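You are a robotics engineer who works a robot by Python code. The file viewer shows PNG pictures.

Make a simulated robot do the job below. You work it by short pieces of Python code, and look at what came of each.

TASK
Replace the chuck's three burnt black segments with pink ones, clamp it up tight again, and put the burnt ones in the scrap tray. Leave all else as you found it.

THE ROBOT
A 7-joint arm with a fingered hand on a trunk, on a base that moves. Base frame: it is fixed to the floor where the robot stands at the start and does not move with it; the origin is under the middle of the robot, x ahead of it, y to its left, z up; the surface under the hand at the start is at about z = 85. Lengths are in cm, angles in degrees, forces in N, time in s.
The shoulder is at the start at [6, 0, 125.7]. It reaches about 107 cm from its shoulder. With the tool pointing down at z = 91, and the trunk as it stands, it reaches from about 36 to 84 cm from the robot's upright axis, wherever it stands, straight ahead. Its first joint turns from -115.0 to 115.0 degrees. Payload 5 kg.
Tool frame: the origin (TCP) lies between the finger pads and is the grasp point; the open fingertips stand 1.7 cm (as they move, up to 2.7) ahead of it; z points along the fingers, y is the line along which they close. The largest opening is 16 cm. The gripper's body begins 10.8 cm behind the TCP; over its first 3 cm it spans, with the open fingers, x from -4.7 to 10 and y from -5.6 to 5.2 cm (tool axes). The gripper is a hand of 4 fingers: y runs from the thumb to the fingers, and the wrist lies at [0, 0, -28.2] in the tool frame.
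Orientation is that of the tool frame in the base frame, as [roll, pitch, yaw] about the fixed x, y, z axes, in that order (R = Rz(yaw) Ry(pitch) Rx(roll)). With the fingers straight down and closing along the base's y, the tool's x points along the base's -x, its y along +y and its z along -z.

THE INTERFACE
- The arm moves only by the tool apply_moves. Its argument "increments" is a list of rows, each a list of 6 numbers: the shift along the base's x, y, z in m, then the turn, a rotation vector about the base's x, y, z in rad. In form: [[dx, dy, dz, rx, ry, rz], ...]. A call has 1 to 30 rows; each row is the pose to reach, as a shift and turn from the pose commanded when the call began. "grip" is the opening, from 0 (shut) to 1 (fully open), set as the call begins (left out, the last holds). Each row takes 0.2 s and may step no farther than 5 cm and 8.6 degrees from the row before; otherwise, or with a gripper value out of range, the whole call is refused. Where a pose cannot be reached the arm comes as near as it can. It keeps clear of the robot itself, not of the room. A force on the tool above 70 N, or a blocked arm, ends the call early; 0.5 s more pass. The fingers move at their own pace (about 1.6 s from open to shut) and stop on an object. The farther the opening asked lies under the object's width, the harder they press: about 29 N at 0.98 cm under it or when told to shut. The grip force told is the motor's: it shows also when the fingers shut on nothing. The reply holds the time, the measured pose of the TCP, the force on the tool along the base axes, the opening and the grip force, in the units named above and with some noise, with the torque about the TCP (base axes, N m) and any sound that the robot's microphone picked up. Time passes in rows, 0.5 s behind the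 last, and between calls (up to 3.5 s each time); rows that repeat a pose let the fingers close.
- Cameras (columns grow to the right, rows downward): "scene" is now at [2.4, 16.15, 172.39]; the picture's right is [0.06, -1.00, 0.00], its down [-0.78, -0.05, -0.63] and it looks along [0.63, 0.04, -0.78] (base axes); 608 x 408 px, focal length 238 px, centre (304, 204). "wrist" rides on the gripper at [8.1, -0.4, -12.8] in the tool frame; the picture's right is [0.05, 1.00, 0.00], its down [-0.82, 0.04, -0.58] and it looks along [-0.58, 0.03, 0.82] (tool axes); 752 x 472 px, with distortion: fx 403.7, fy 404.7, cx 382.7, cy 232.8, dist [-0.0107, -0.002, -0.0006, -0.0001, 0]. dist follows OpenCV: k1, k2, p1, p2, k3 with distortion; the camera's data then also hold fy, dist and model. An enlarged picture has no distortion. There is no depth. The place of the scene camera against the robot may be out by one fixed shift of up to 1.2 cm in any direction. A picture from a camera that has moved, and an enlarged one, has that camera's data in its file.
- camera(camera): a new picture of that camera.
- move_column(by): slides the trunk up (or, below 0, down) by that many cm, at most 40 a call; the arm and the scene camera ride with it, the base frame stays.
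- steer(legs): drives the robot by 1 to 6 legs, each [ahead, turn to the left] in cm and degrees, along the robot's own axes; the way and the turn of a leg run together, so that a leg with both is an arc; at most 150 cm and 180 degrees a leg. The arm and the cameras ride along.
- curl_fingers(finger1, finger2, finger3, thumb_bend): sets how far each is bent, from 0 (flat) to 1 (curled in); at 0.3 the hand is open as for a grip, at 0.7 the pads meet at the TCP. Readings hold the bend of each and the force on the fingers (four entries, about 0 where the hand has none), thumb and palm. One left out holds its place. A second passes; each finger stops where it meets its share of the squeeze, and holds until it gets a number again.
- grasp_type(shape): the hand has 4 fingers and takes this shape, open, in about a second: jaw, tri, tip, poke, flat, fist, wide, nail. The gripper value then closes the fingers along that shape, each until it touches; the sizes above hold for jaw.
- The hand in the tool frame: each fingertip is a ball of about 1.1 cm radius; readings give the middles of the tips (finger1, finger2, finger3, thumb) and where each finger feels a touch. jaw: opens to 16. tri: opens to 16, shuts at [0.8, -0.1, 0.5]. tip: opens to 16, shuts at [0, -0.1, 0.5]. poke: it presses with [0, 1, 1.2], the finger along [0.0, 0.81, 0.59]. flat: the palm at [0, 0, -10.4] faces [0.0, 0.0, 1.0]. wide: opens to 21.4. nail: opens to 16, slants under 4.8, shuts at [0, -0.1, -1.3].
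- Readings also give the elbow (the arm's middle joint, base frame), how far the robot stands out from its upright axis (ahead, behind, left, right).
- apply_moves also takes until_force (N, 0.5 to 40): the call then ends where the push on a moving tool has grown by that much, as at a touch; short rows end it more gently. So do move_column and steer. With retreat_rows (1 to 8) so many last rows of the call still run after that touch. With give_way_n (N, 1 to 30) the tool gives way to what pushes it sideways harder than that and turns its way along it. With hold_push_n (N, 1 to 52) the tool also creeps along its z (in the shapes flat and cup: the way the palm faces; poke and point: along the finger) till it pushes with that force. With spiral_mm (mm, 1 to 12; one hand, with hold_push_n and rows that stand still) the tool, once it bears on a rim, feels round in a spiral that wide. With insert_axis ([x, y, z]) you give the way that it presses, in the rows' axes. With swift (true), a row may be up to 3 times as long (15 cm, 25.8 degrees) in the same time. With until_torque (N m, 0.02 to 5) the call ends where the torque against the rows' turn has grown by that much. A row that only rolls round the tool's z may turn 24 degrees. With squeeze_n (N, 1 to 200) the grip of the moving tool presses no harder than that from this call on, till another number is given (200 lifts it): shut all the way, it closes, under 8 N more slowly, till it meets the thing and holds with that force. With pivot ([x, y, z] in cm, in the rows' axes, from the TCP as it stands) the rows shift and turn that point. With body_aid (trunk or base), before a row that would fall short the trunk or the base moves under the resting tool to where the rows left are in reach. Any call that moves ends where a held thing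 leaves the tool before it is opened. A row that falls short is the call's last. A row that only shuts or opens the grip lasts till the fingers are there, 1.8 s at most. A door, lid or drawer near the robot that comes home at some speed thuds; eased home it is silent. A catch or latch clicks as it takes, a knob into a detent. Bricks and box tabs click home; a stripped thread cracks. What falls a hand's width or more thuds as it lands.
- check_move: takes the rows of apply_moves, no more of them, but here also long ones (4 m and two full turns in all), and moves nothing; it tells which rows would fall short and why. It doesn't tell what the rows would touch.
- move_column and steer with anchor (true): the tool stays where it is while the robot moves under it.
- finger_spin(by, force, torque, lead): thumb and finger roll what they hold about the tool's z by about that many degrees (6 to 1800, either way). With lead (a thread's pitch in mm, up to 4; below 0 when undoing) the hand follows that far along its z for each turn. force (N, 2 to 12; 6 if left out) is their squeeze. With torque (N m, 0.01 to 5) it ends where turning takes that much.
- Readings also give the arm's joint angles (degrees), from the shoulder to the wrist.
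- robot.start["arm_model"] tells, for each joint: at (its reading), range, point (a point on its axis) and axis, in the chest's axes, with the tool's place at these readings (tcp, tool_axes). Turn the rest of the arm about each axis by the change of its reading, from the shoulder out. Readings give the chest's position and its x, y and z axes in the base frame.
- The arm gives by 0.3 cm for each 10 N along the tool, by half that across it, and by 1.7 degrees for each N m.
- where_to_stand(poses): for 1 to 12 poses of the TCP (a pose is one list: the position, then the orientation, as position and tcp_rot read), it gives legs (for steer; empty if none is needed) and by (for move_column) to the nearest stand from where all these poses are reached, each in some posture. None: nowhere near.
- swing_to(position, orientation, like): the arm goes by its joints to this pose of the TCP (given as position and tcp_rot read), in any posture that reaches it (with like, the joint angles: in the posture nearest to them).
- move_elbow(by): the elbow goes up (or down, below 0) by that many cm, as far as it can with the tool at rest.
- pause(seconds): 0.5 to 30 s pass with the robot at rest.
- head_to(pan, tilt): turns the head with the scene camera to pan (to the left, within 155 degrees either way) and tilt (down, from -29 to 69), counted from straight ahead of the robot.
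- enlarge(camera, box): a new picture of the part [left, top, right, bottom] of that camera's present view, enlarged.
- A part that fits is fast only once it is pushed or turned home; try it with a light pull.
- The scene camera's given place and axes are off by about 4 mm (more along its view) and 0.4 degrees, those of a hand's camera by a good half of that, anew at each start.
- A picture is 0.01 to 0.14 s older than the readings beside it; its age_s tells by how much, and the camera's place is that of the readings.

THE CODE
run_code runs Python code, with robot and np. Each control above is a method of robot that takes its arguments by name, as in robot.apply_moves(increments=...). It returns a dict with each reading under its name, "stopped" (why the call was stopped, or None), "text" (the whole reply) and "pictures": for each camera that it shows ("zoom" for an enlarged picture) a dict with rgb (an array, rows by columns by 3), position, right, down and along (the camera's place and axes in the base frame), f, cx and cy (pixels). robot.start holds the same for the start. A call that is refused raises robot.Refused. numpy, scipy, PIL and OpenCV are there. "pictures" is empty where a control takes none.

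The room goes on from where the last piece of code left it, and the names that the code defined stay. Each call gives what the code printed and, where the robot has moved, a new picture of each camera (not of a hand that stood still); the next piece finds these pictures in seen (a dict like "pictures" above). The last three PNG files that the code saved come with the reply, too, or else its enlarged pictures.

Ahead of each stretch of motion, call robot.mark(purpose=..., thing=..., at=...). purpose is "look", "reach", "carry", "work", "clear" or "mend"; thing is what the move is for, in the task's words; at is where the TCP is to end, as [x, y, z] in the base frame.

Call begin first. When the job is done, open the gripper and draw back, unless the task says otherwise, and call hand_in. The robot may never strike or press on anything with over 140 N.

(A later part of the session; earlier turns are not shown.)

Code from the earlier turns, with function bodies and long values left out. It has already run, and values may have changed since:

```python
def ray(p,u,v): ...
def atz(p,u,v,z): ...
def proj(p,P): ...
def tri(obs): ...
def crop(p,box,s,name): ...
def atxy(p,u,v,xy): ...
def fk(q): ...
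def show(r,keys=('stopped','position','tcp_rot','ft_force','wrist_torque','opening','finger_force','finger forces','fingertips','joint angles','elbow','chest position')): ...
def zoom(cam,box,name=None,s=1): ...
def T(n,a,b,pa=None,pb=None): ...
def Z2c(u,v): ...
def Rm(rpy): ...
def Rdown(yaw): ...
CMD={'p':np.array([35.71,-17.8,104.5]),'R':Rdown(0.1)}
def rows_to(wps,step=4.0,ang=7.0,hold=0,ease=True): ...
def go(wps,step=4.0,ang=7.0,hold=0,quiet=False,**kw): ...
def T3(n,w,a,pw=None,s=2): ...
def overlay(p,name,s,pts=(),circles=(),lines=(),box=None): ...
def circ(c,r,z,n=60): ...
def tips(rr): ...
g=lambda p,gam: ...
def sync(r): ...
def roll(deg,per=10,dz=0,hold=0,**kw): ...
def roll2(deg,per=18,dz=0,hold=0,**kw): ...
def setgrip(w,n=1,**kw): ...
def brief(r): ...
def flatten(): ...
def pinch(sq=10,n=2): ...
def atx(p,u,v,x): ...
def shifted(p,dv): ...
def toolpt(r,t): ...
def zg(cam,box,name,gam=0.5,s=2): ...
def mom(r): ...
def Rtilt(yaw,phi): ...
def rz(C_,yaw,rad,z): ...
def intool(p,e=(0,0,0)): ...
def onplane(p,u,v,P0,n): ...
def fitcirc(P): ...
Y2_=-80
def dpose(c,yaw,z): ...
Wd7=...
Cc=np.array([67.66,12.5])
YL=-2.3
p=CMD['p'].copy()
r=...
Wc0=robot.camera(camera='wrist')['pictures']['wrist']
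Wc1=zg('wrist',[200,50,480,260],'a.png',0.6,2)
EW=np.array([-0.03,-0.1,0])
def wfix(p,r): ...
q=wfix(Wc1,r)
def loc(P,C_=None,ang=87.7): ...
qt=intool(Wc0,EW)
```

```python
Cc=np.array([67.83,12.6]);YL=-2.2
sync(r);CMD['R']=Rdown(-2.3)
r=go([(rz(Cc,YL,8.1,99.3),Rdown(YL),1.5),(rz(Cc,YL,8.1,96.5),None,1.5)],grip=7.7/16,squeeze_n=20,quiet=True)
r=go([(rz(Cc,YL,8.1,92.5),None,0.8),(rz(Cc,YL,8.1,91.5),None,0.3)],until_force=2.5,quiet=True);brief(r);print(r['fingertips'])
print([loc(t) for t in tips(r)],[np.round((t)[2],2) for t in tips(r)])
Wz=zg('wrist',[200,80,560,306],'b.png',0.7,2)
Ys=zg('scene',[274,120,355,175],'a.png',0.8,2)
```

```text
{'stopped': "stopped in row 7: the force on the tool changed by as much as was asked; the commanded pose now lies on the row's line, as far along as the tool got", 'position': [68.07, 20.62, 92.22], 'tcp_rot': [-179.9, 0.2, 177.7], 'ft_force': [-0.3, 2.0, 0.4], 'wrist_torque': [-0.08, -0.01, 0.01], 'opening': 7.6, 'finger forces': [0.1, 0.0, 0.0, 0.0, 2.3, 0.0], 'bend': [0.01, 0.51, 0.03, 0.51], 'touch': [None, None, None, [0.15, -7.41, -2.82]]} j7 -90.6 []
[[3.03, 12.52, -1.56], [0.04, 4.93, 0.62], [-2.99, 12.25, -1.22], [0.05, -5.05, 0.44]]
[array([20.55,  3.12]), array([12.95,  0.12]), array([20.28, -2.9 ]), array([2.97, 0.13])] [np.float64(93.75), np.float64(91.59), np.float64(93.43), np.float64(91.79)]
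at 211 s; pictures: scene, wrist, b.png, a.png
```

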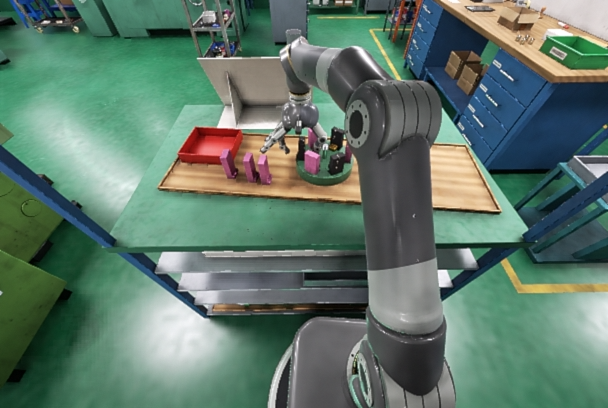

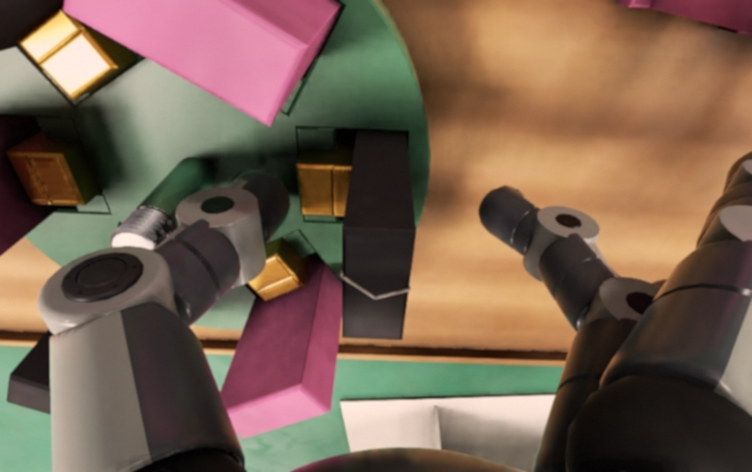

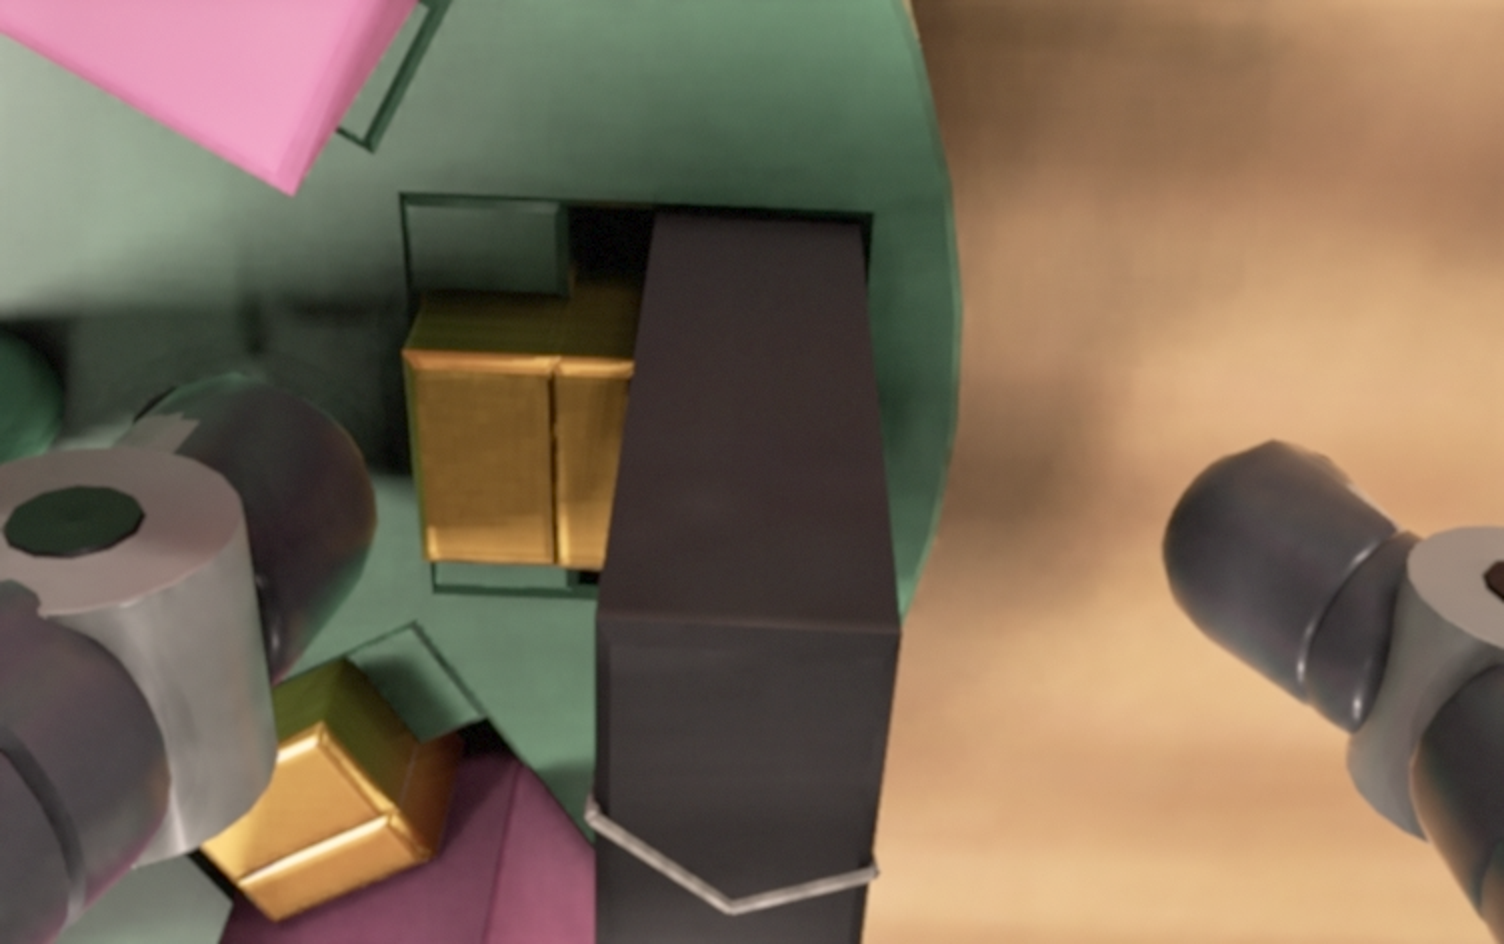

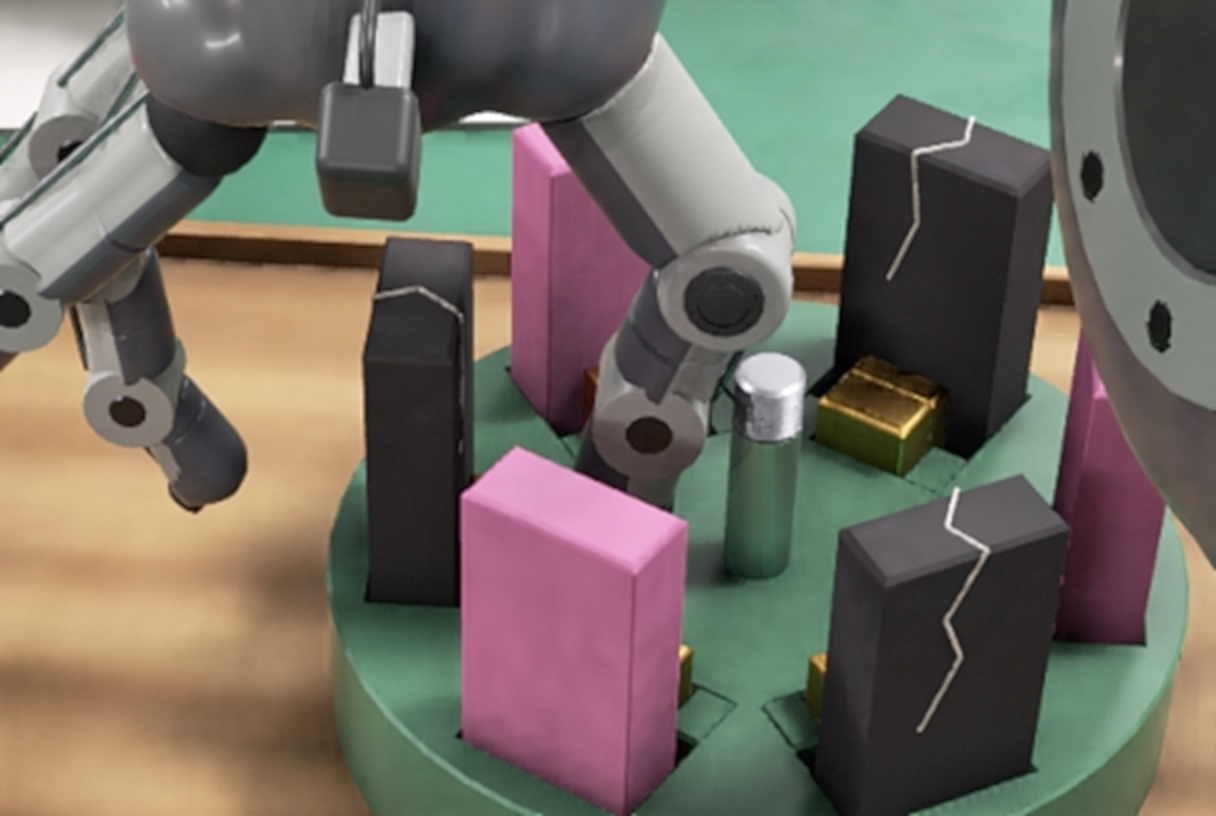

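```python
CMD['R']=Rdown(YL)
uL=np.array([np.cos(np.radians(90+YL)),np.sin(np.radians(90+YL)),0])
p=CMD['p'].copy()
r=go([(p+0.25*uL+[0.08,0,-0.1],None,0.3),(p+0.3*uL+[0.08,0,-0.72],None,0.25)],until_force=3,quiet=True);brief(r)
print([loc(t) for t in tips(r)],[np.round((t)[2],2) for t in tips(r)])
if not r['stopped']:
    r=setgrip(0,n=6,squeeze_n=16);brief(r);print(r['fingertips'])
Wz=zg('wrist',[200,80,560,306],'b.png',0.7,2)
Ys=zg('scene',[274,120,355,175],'a.png',0.8,2)
```

```text
{'stopped': None, 'position': [68.12, 20.87, 91.79], 'tcp_rot': [-179.8, 0.2, 177.6], 'ft_force': [0.4, 2.2, 1.2], 'wrist_torque': [-0.21, 0.0, -0.01], 'opening': 7.69, 'finger forces': [0.1, 0.0, 0.0, 0.1, 2.6, 0.0], 'bend': [0.01, 0.51, 0.03, 0.51], 'touch': [None, None, None, [0.11, -7.77, -3.48]]} j7 -89.9 []
[array([20.81,  3.06]), array([13.2 ,  0.07]), array([20.52, -2.97]), array([3.17, 0.13])] [np.float64(93.3), np.float64(91.15), np.float64(92.98), np.float64(91.39)]
{'stopped': None, 'position': [68.31, 20.86, 91.66], 'tcp_rot': [179.9, 0.2, 177.6], 'mean force': [0.07, -0.5, 0.49], 'ft_force': [0.1, -0.8, 0.4], 'wrist_torque': [-0.07, -0.02, 0.02], 'opening': 3.84, 'finger forces': [0.1, 13.5, 0.1, 0.0, 13.7, 0.0], 'bend': [0.27, 0.69, 0.27, 0.53], 'touch': [None, [0.04, 0.64, 0.44], None, [0.1, -3.51, 0.71]]} j7 -90.0 []
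[[2.94, 9.56, 0.37], [-0.04, 1.31, 0.57], [-3.01, 9.38, 0.49], [-0.04, -4.67, 0.41]]
at 220 s; pictures: scene, wrist, b.png, a.png
```

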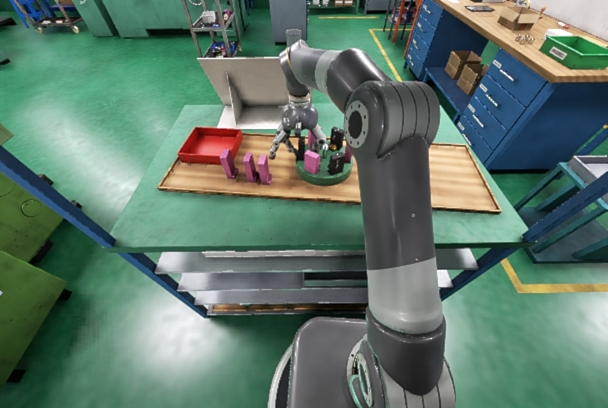

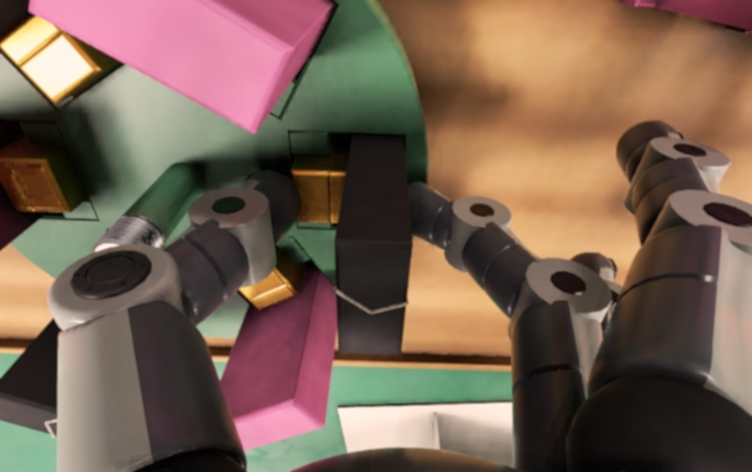

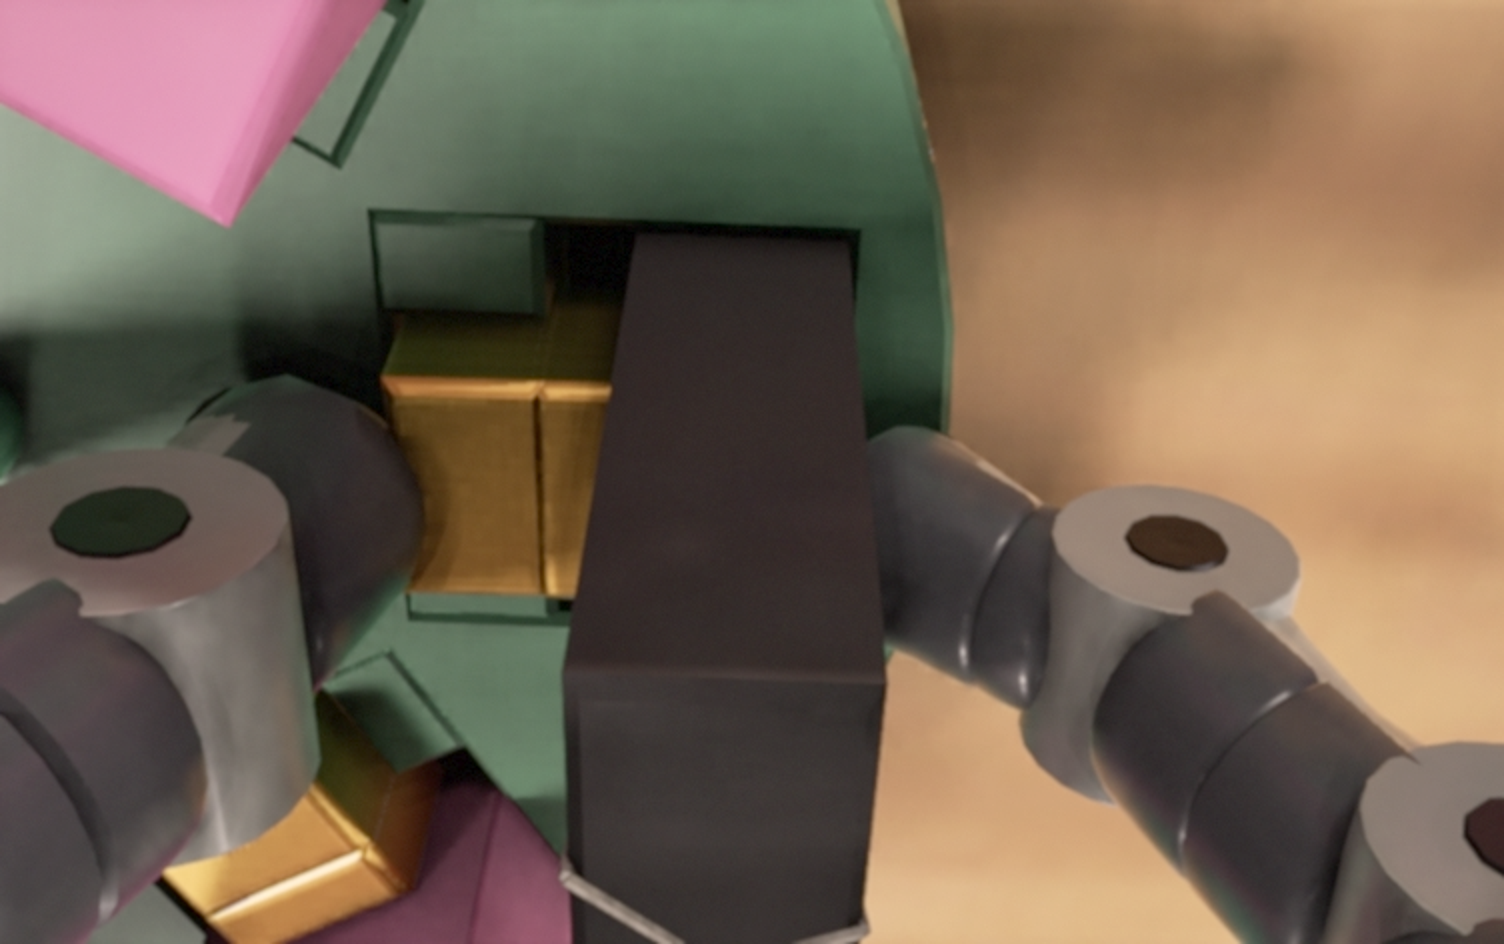

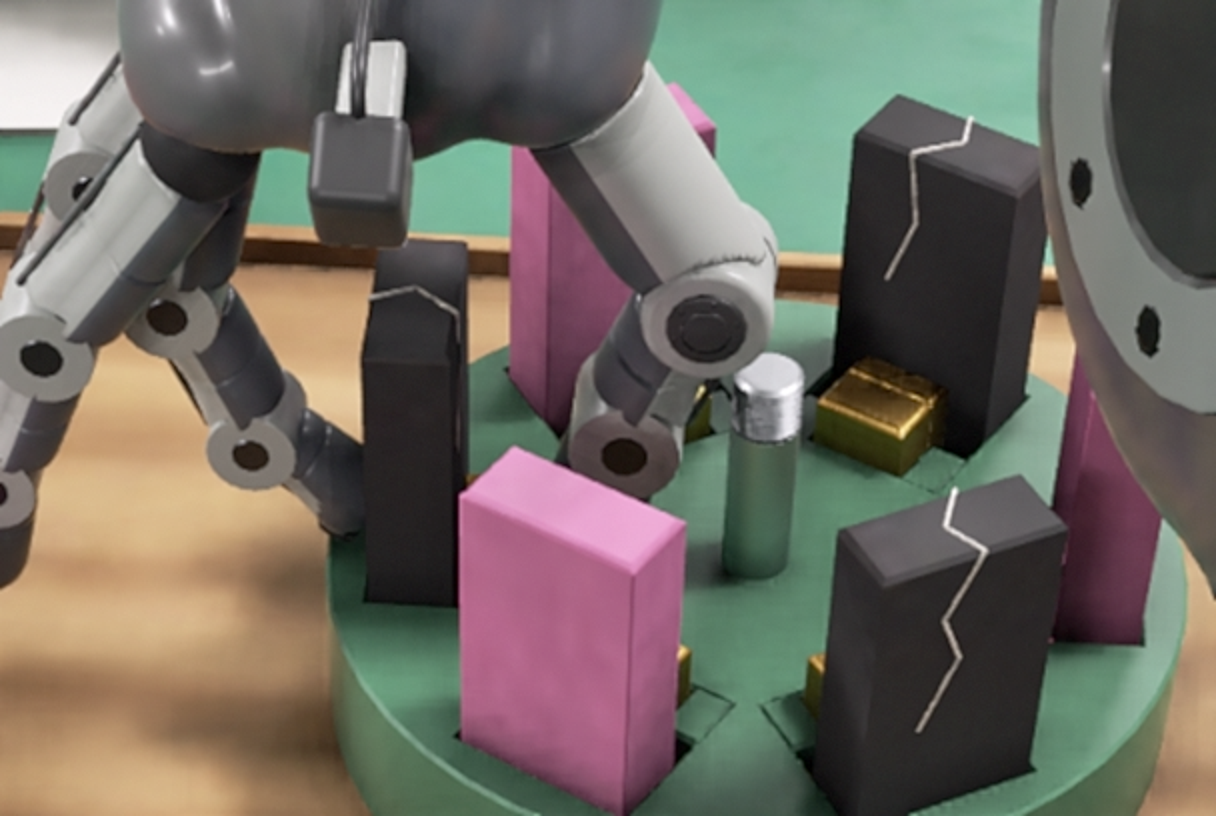

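```python
r=setgrip(0,n=1,squeeze_n=2);brief(r)
p=CMD['p'].copy()
r=go([(p+[0,0,-0.24],Rtilt(YL,-0.8),0.08)],until_force=4,quiet=True);brief(r)
r=setgrip(0,n=3,squeeze_n=18);brief(r);print(r['fingertips'])
print([loc(t) for t in tips(r)],[np.round((t)[2],2) for t in tips(r)])
Ws1=zg('wrist',[200,80,560,306],'b.png',0.7,2)
```

```text
{'stopped': None, 'position': [68.31, 20.86, 91.69], 'tcp_rot': [179.9, 0.2, 177.6], 'mean force': [0.23, -0.83, 0.56], 'ft_force': [0.0, -0.7, 0.5], 'wrist_torque': [-0.01, -0.03, 0.0], 'opening': 3.93, 'finger forces': [0.0, 5.4, 0.1, 0.0, 6.2, 0.0], 'bend': [0.28, 0.68, 0.27, 0.53], 'touch': [None, [0.05, 0.53, 0.62], None, [0.06, -3.6, 0.7]]} j7 -90.0 []
{'stopped': "stopped in row 3: the force on the tool changed by as much as was asked; the commanded pose now lies on the row's line, as far along as the tool got", 'position': [68.27, 20.85, 91.65], 'tcp_rot': [179.9, 0.2, 177.4], 'ft_force': [-0.2, -0.5, 0.3], 'wrist_torque': [-0.06, 0.0, 0.01], 'opening': 3.94, 'finger forces': [0.0, 2.4, 0.0, 0.1, 3.2, 0.0], 'bend': [0.11, 0.68, 0.11, 0.53], 'touch': [None, [-0.02, 0.59, 0.59], None, [-0.01, -3.76, 0.88]]} j7 -90.0 []
{'stopped': None, 'position': [68.27, 20.82, 91.62], 'tcp_rot': [179.9, 0.2, 177.4], 'mean force': [-0.51, -0.71, 0.47], 'ft_force': [-1.7, -1.0, 0.0], 'wrist_torque': [-0.1, 0.02, -0.01], 'opening': 3.75, 'finger forces': [0.0, 15.6, 0.0, 0.0, 16.1, 0.0], 'bend': [0.25, 0.69, 0.25, 0.54], 'touch': [None, [0.0, 0.58, 0.59], None, [-0.01, -3.61, 0.71]]} j7 -90.0 []
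[[3.05, 9.72, 0.27], [-0.01, 1.4, 0.64], [-2.98, 9.75, 0.39], [-0.03, -4.51, 0.49]]
[array([17.97,  2.89]), array([ 9.63, -0.13]), array([17.97, -3.14]), array([ 3.72, -0.12])] [np.float64(91.36), np.float64(90.98), np.float64(91.26), np.float64(91.12)]
at 225 s; pictures: scene, wrist, b.png
```

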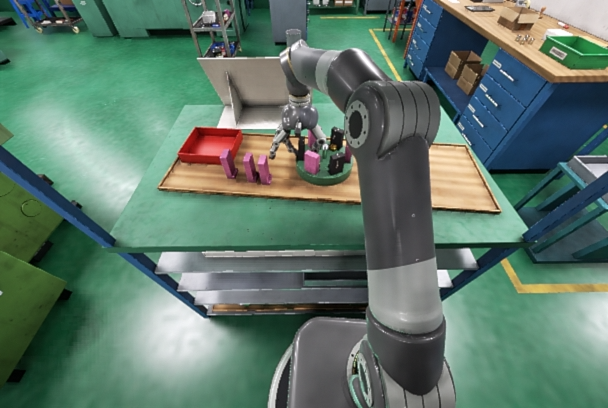

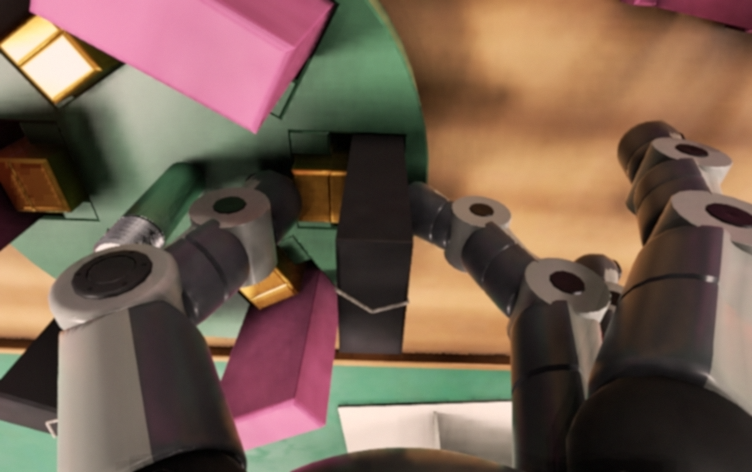

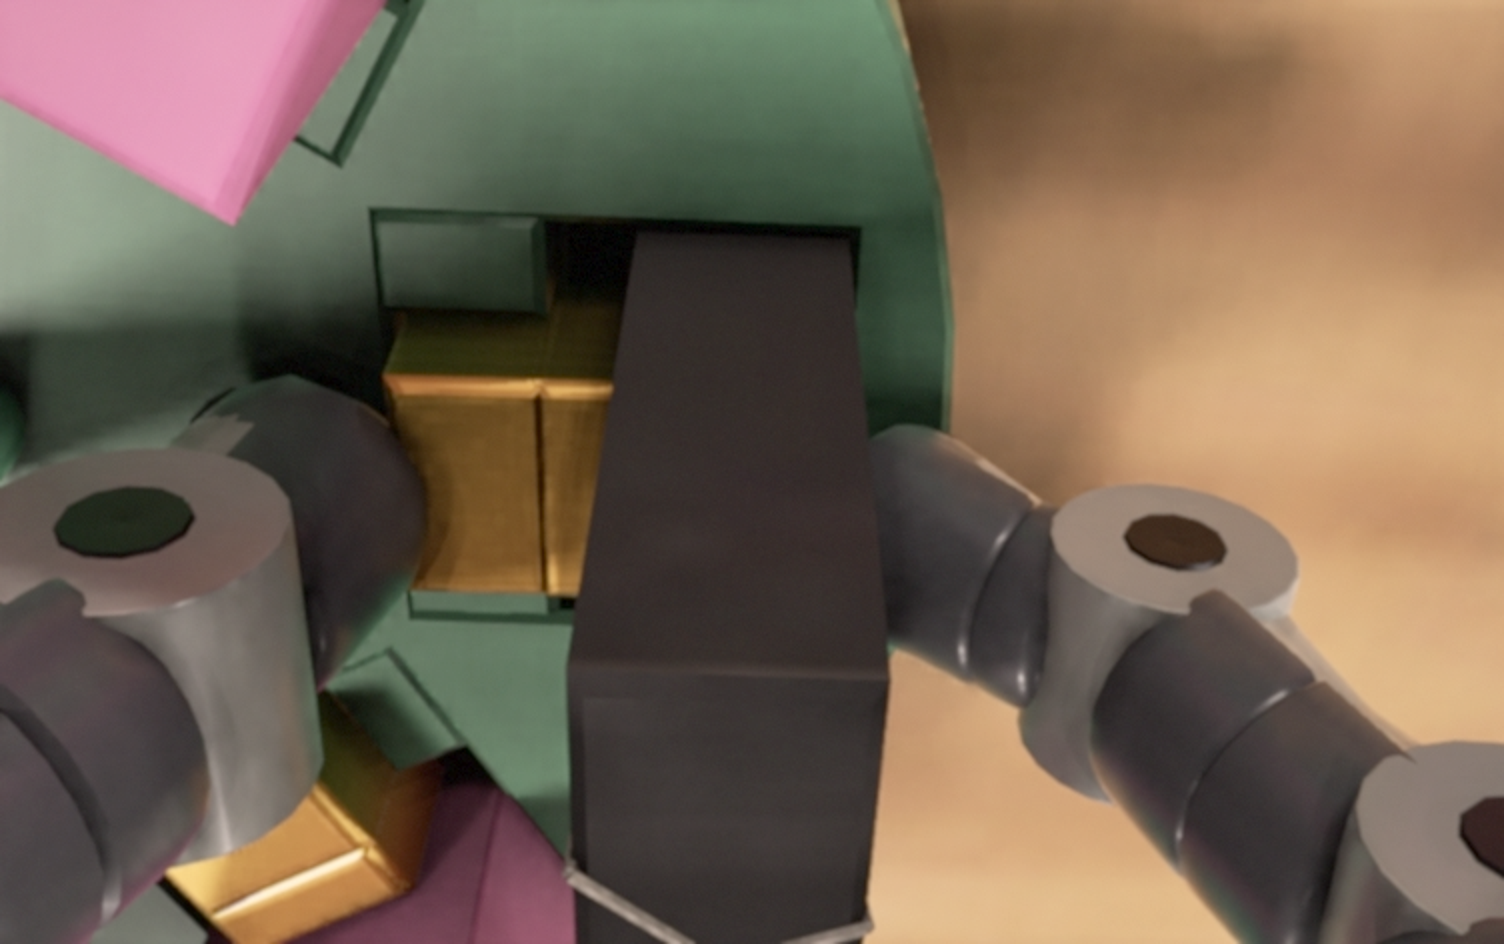

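```python
CMD['R']=Rdown(YL-0.2)
SAND1=dict(pos=np.array(r['position']),tips=r['fingertips'])
robot.mark(purpose='carry',thing="left burnt segment and its clamp",at=[70.5,31.8,90.2])
p=CMD['p'].copy()
r=go([(p+[0,0,1.5],None,0.35)],until_force=9,hold=3,quiet=True);brief(r);print(r['fingertips'])
Ws2=zg('wrist',[200,80,560,306],'b.png',0.7,2)
Ys=zg('scene',[274,120,355,175],'a.png',0.8,2)
```

```text
{'stopped': "stopped in row 7: the force on the tool changed by as much as was asked; the commanded pose now lies on the row's line, as far along as the tool got", 'position': [68.2, 21.27, 92.78], 'tcp_rot': [179.4, 0.0, 177.6], 'mean force': [-1.39, 3.29, -5.6], 'ft_force': [0.2, 3.9, -0.9], 'wrist_torque': [0.01, -0.01, -0.02], 'opening': 1.95, 'finger forces': [0.0, 15.9, 0.0, 0.1, 12.3, 0.0], 'bend': [0.27, 0.71, 0.27, 0.59], 'touch': [None, [-0.03, -0.07, 0.68], None, [-0.05, -2.11, 0.16]]} j7 -90.8 []
[[2.98, 9.54, 0.38], [-0.01, 0.67, 0.52], [-2.97, 9.41, 0.34], [0.03, -3.09, 0.26]]
at 227 s; pictures: scene, wrist, b.png, a.png
```

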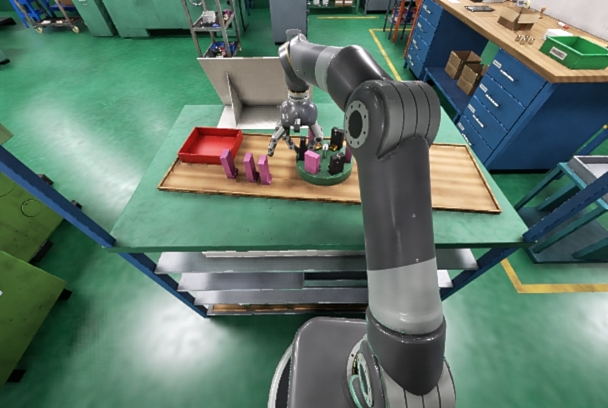

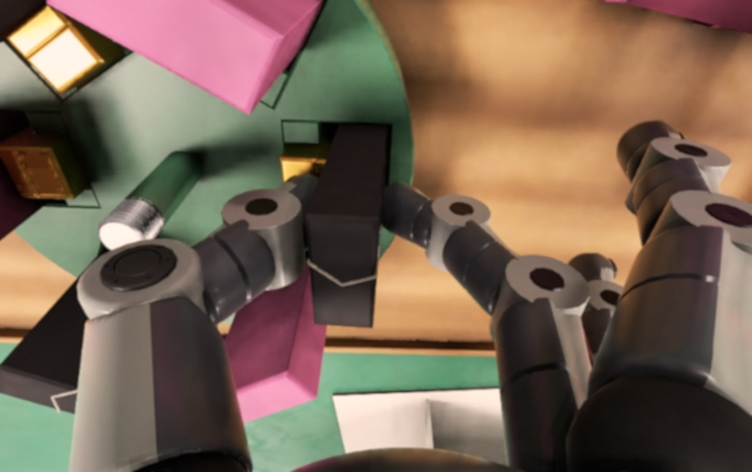

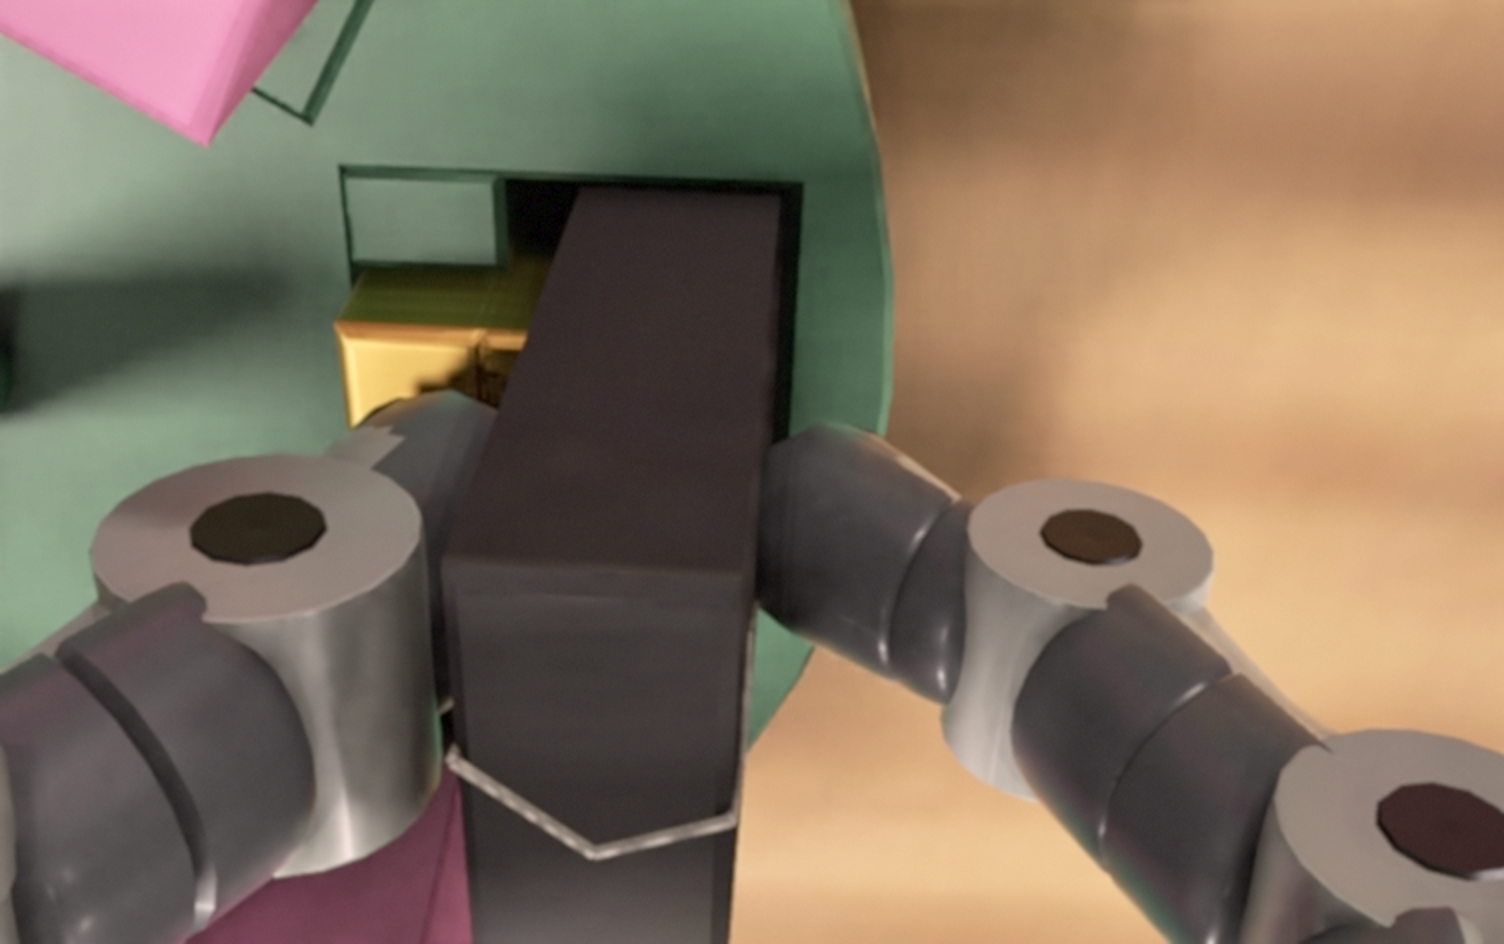

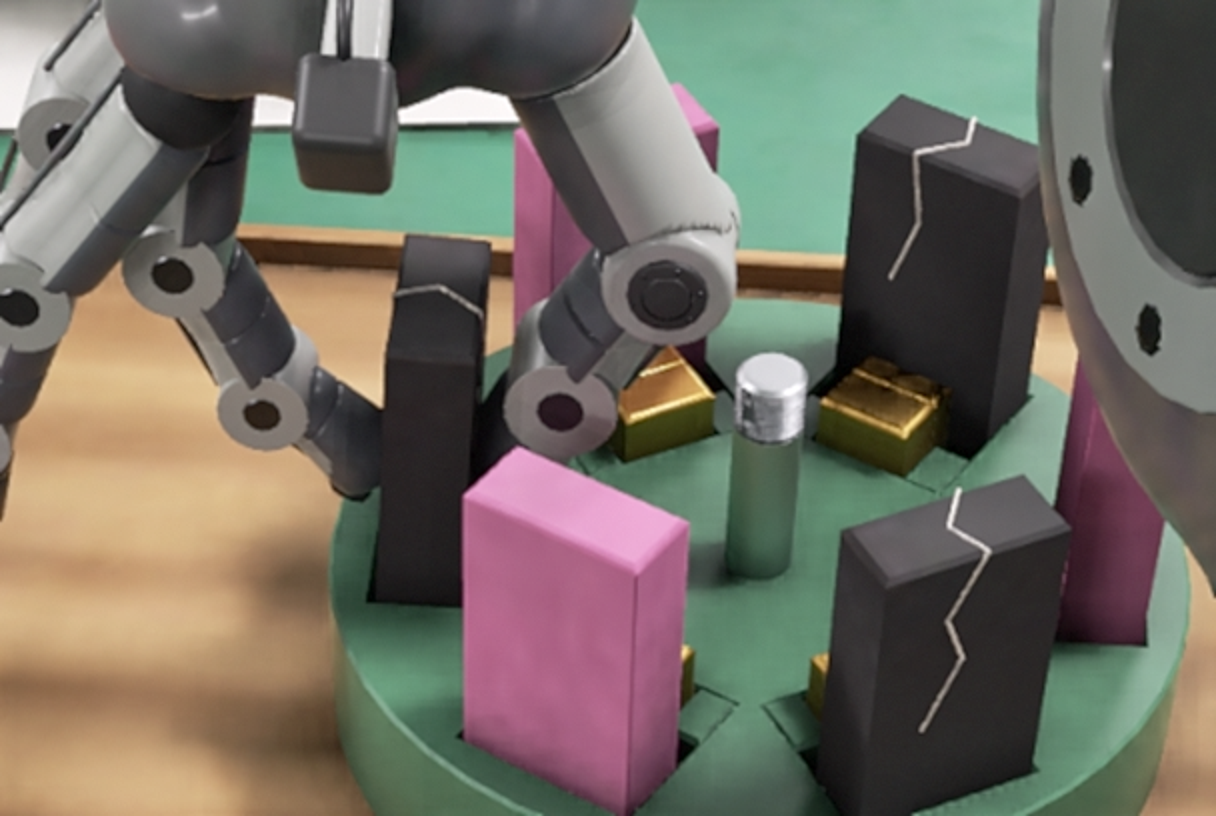

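```python
robot.mark(purpose='mend',thing="left burnt segment",at=list(rz(Cc,YL,7.9,93.6)))
r=setgrip(3.9,n=1);brief(r);print(r['fingertips'])
sync(r);CMD['R']=Rdown(-2.4)
r=go([(rz(Cc,YL,7.9,93.6),Rdown(YL),0.5)],quiet=True);brief(r)
r=setgrip(0,n=3,squeeze_n=18);brief(r);print(r['fingertips'])
Ws1=zg('wrist',[200,80,560,306],'b.png',0.7,2)
```

```text
{'stopped': None, 'position': [68.25, 20.95, 92.83], 'tcp_rot': [179.6, 0.0, 177.5], 'mean force': [0.14, 0.49, 0.8], 'ft_force': [-0.1, -1.0, 1.5], 'wrist_torque': [-0.04, 0.01, -0.03], 'opening': 4.13, 'finger forces': [0.1, 0.0, 0.0, 0.0, 1.6, 0.1], 'bend': [0.01, 0.6, 0.05, 0.59], 'touch': [None, None, None, [0.52, -3.76, 1.75]]} j7 -90.9 []
[[2.98, 12.51, -1.46], [-0.04, 3.01, 0.7], [-3.02, 11.97, -1.03], [0.02, -3.51, 0.44]]
{'stopped': None, 'position': [67.93, 20.61, 93.39], 'tcp_rot': [179.5, 0.0, 177.5], 'ft_force': [-0.1, 0.6, -0.1], 'wrist_torque': [0.05, -0.04, -0.03], 'opening': 3.85, 'finger forces': [0.0, 0.1, 0.0, 0.0, 0.0, 0.0], 'bend': [0.01, 0.6, 0.05, 0.6]} j7 -91.6 []
{'stopped': None, 'position': [68.0, 20.46, 93.44], 'tcp_rot': [179.5, 0.0, 177.5], 'mean force': [0.12, 0.07, 0.21], 'ft_force': [0.2, 0.5, -0.2], 'wrist_torque': [0.0, 0.02, -0.05], 'opening': 1.4, 'finger forces': [0.0, 16.7, 0.1, 0.2, 16.7, 0.1], 'bend': [0.2, 0.67, 0.14, 0.65], 'touch': [None, [-0.02, 0.88, 0.58], None, [0.0, -1.06, 0.39]]} j7 -91.5 []
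[[3.02, 10.2, 0.04], [-0.04, 1.61, 0.61], [-2.98, 10.8, -0.2], [-0.01, -2.11, 0.39]]
at 232 s; pictures: scene, wrist, b.png
```

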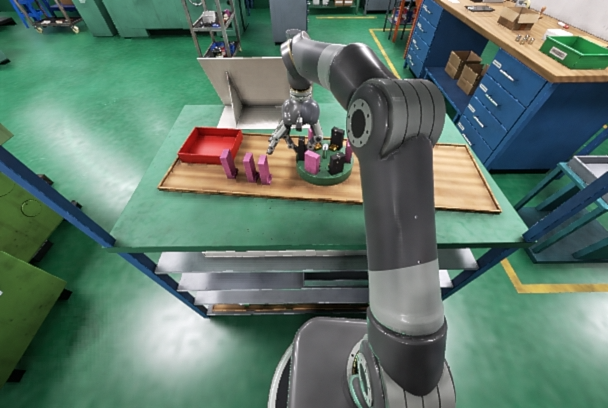

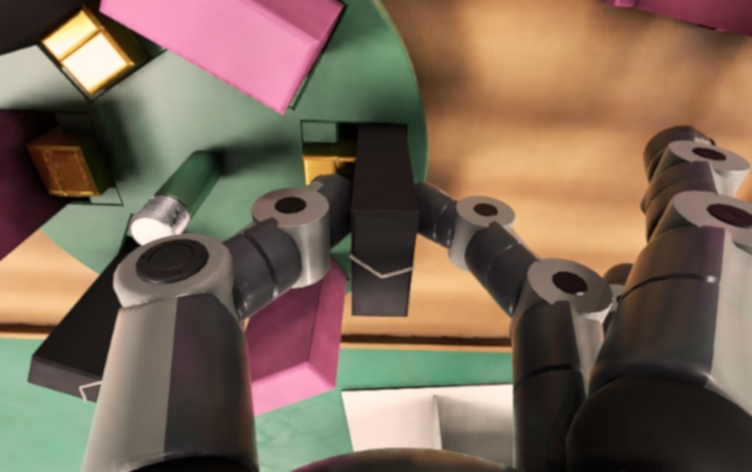

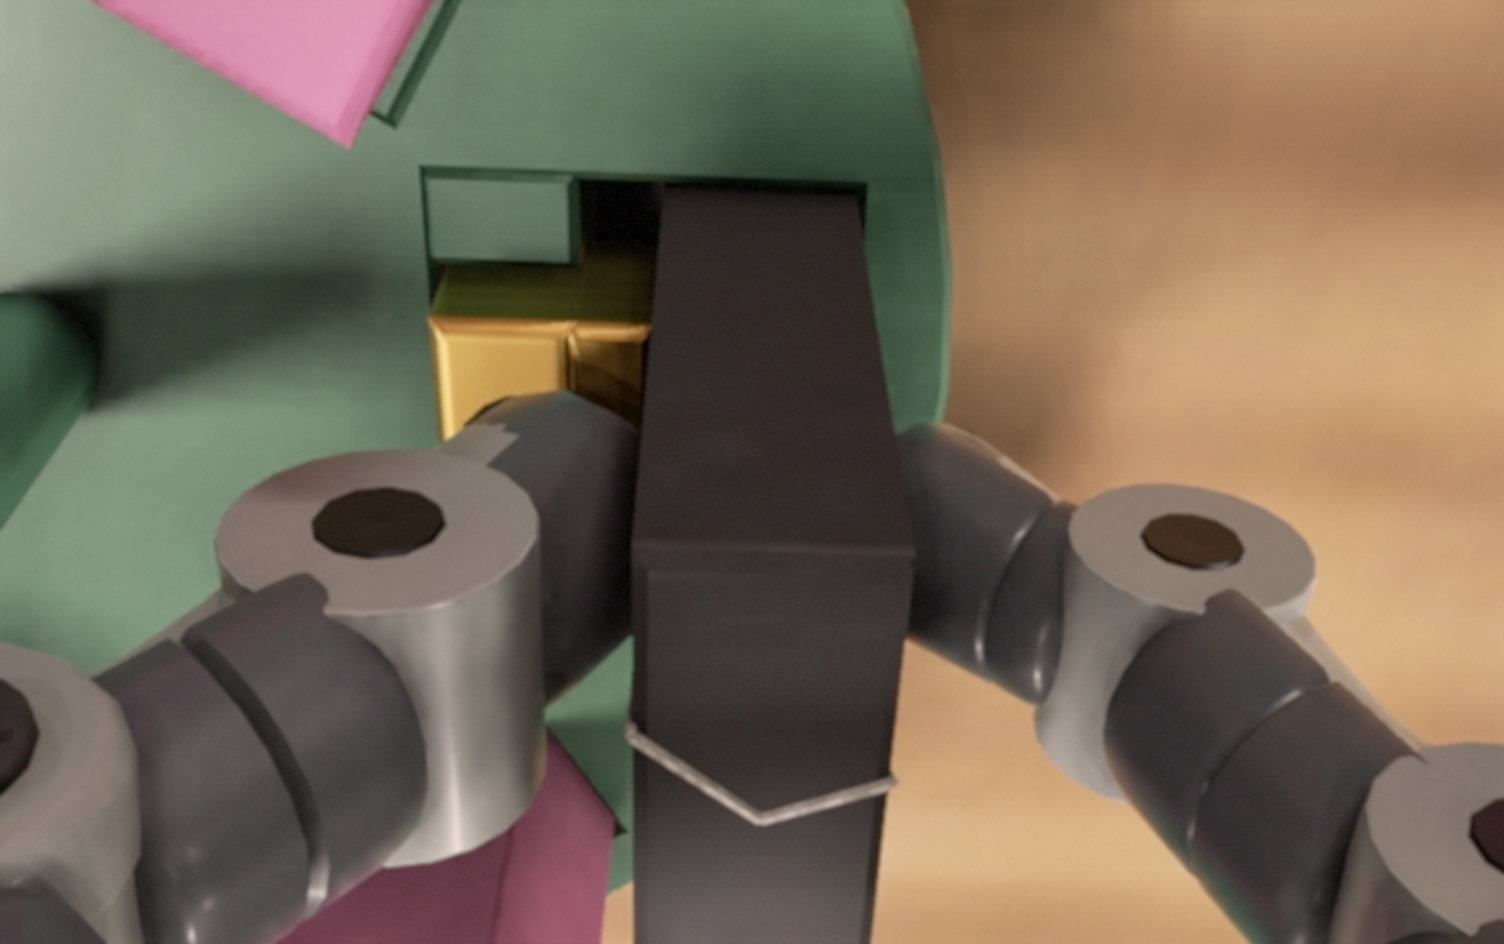

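```python
sync(r)
G1=dict(pos=np.array(r['position']),rot=r['tcp_rot'])
robot.mark(purpose='carry',thing="left burnt segment and its clamp",at=[70.5,31.8,92])
p=CMD['p'].copy()
r=go([(p+[0,0,1.3],None,0.3)],until_force=9,hold=3,quiet=True);brief(r);print(r['fingertips'])
Ws2=zg('wrist',[260,90,460,230],'b.png',0.55,2)
Ys=zg('scene',[274,120,355,175],'a.png',0.8,2)
```

```text
{'stopped': None, 'position': [68.06, 20.64, 94.71], 'tcp_rot': [179.5, 0.0, 177.5], 'mean force': [-0.35, -0.29, -3.25], 'ft_force': [0.4, -0.9, -3.0], 'wrist_torque': [-0.03, -0.02, 0.03], 'opening': 1.4, 'finger forces': [0.0, 16.3, 0.1, 0.0, 16.9, 0.0], 'bend': [0.23, 0.67, 0.16, 0.65], 'touch': [None, [0.03, 0.88, 0.64], None, [-0.08, -1.12, 0.37]]} j7 -92.8 []
[[3.01, 9.9, 0.32], [-0.04, 1.61, 0.61], [-2.96, 10.57, -0.02], [-0.01, -2.11, 0.39]]
at 235 s; pictures: scene, wrist, b.png, a.png
```

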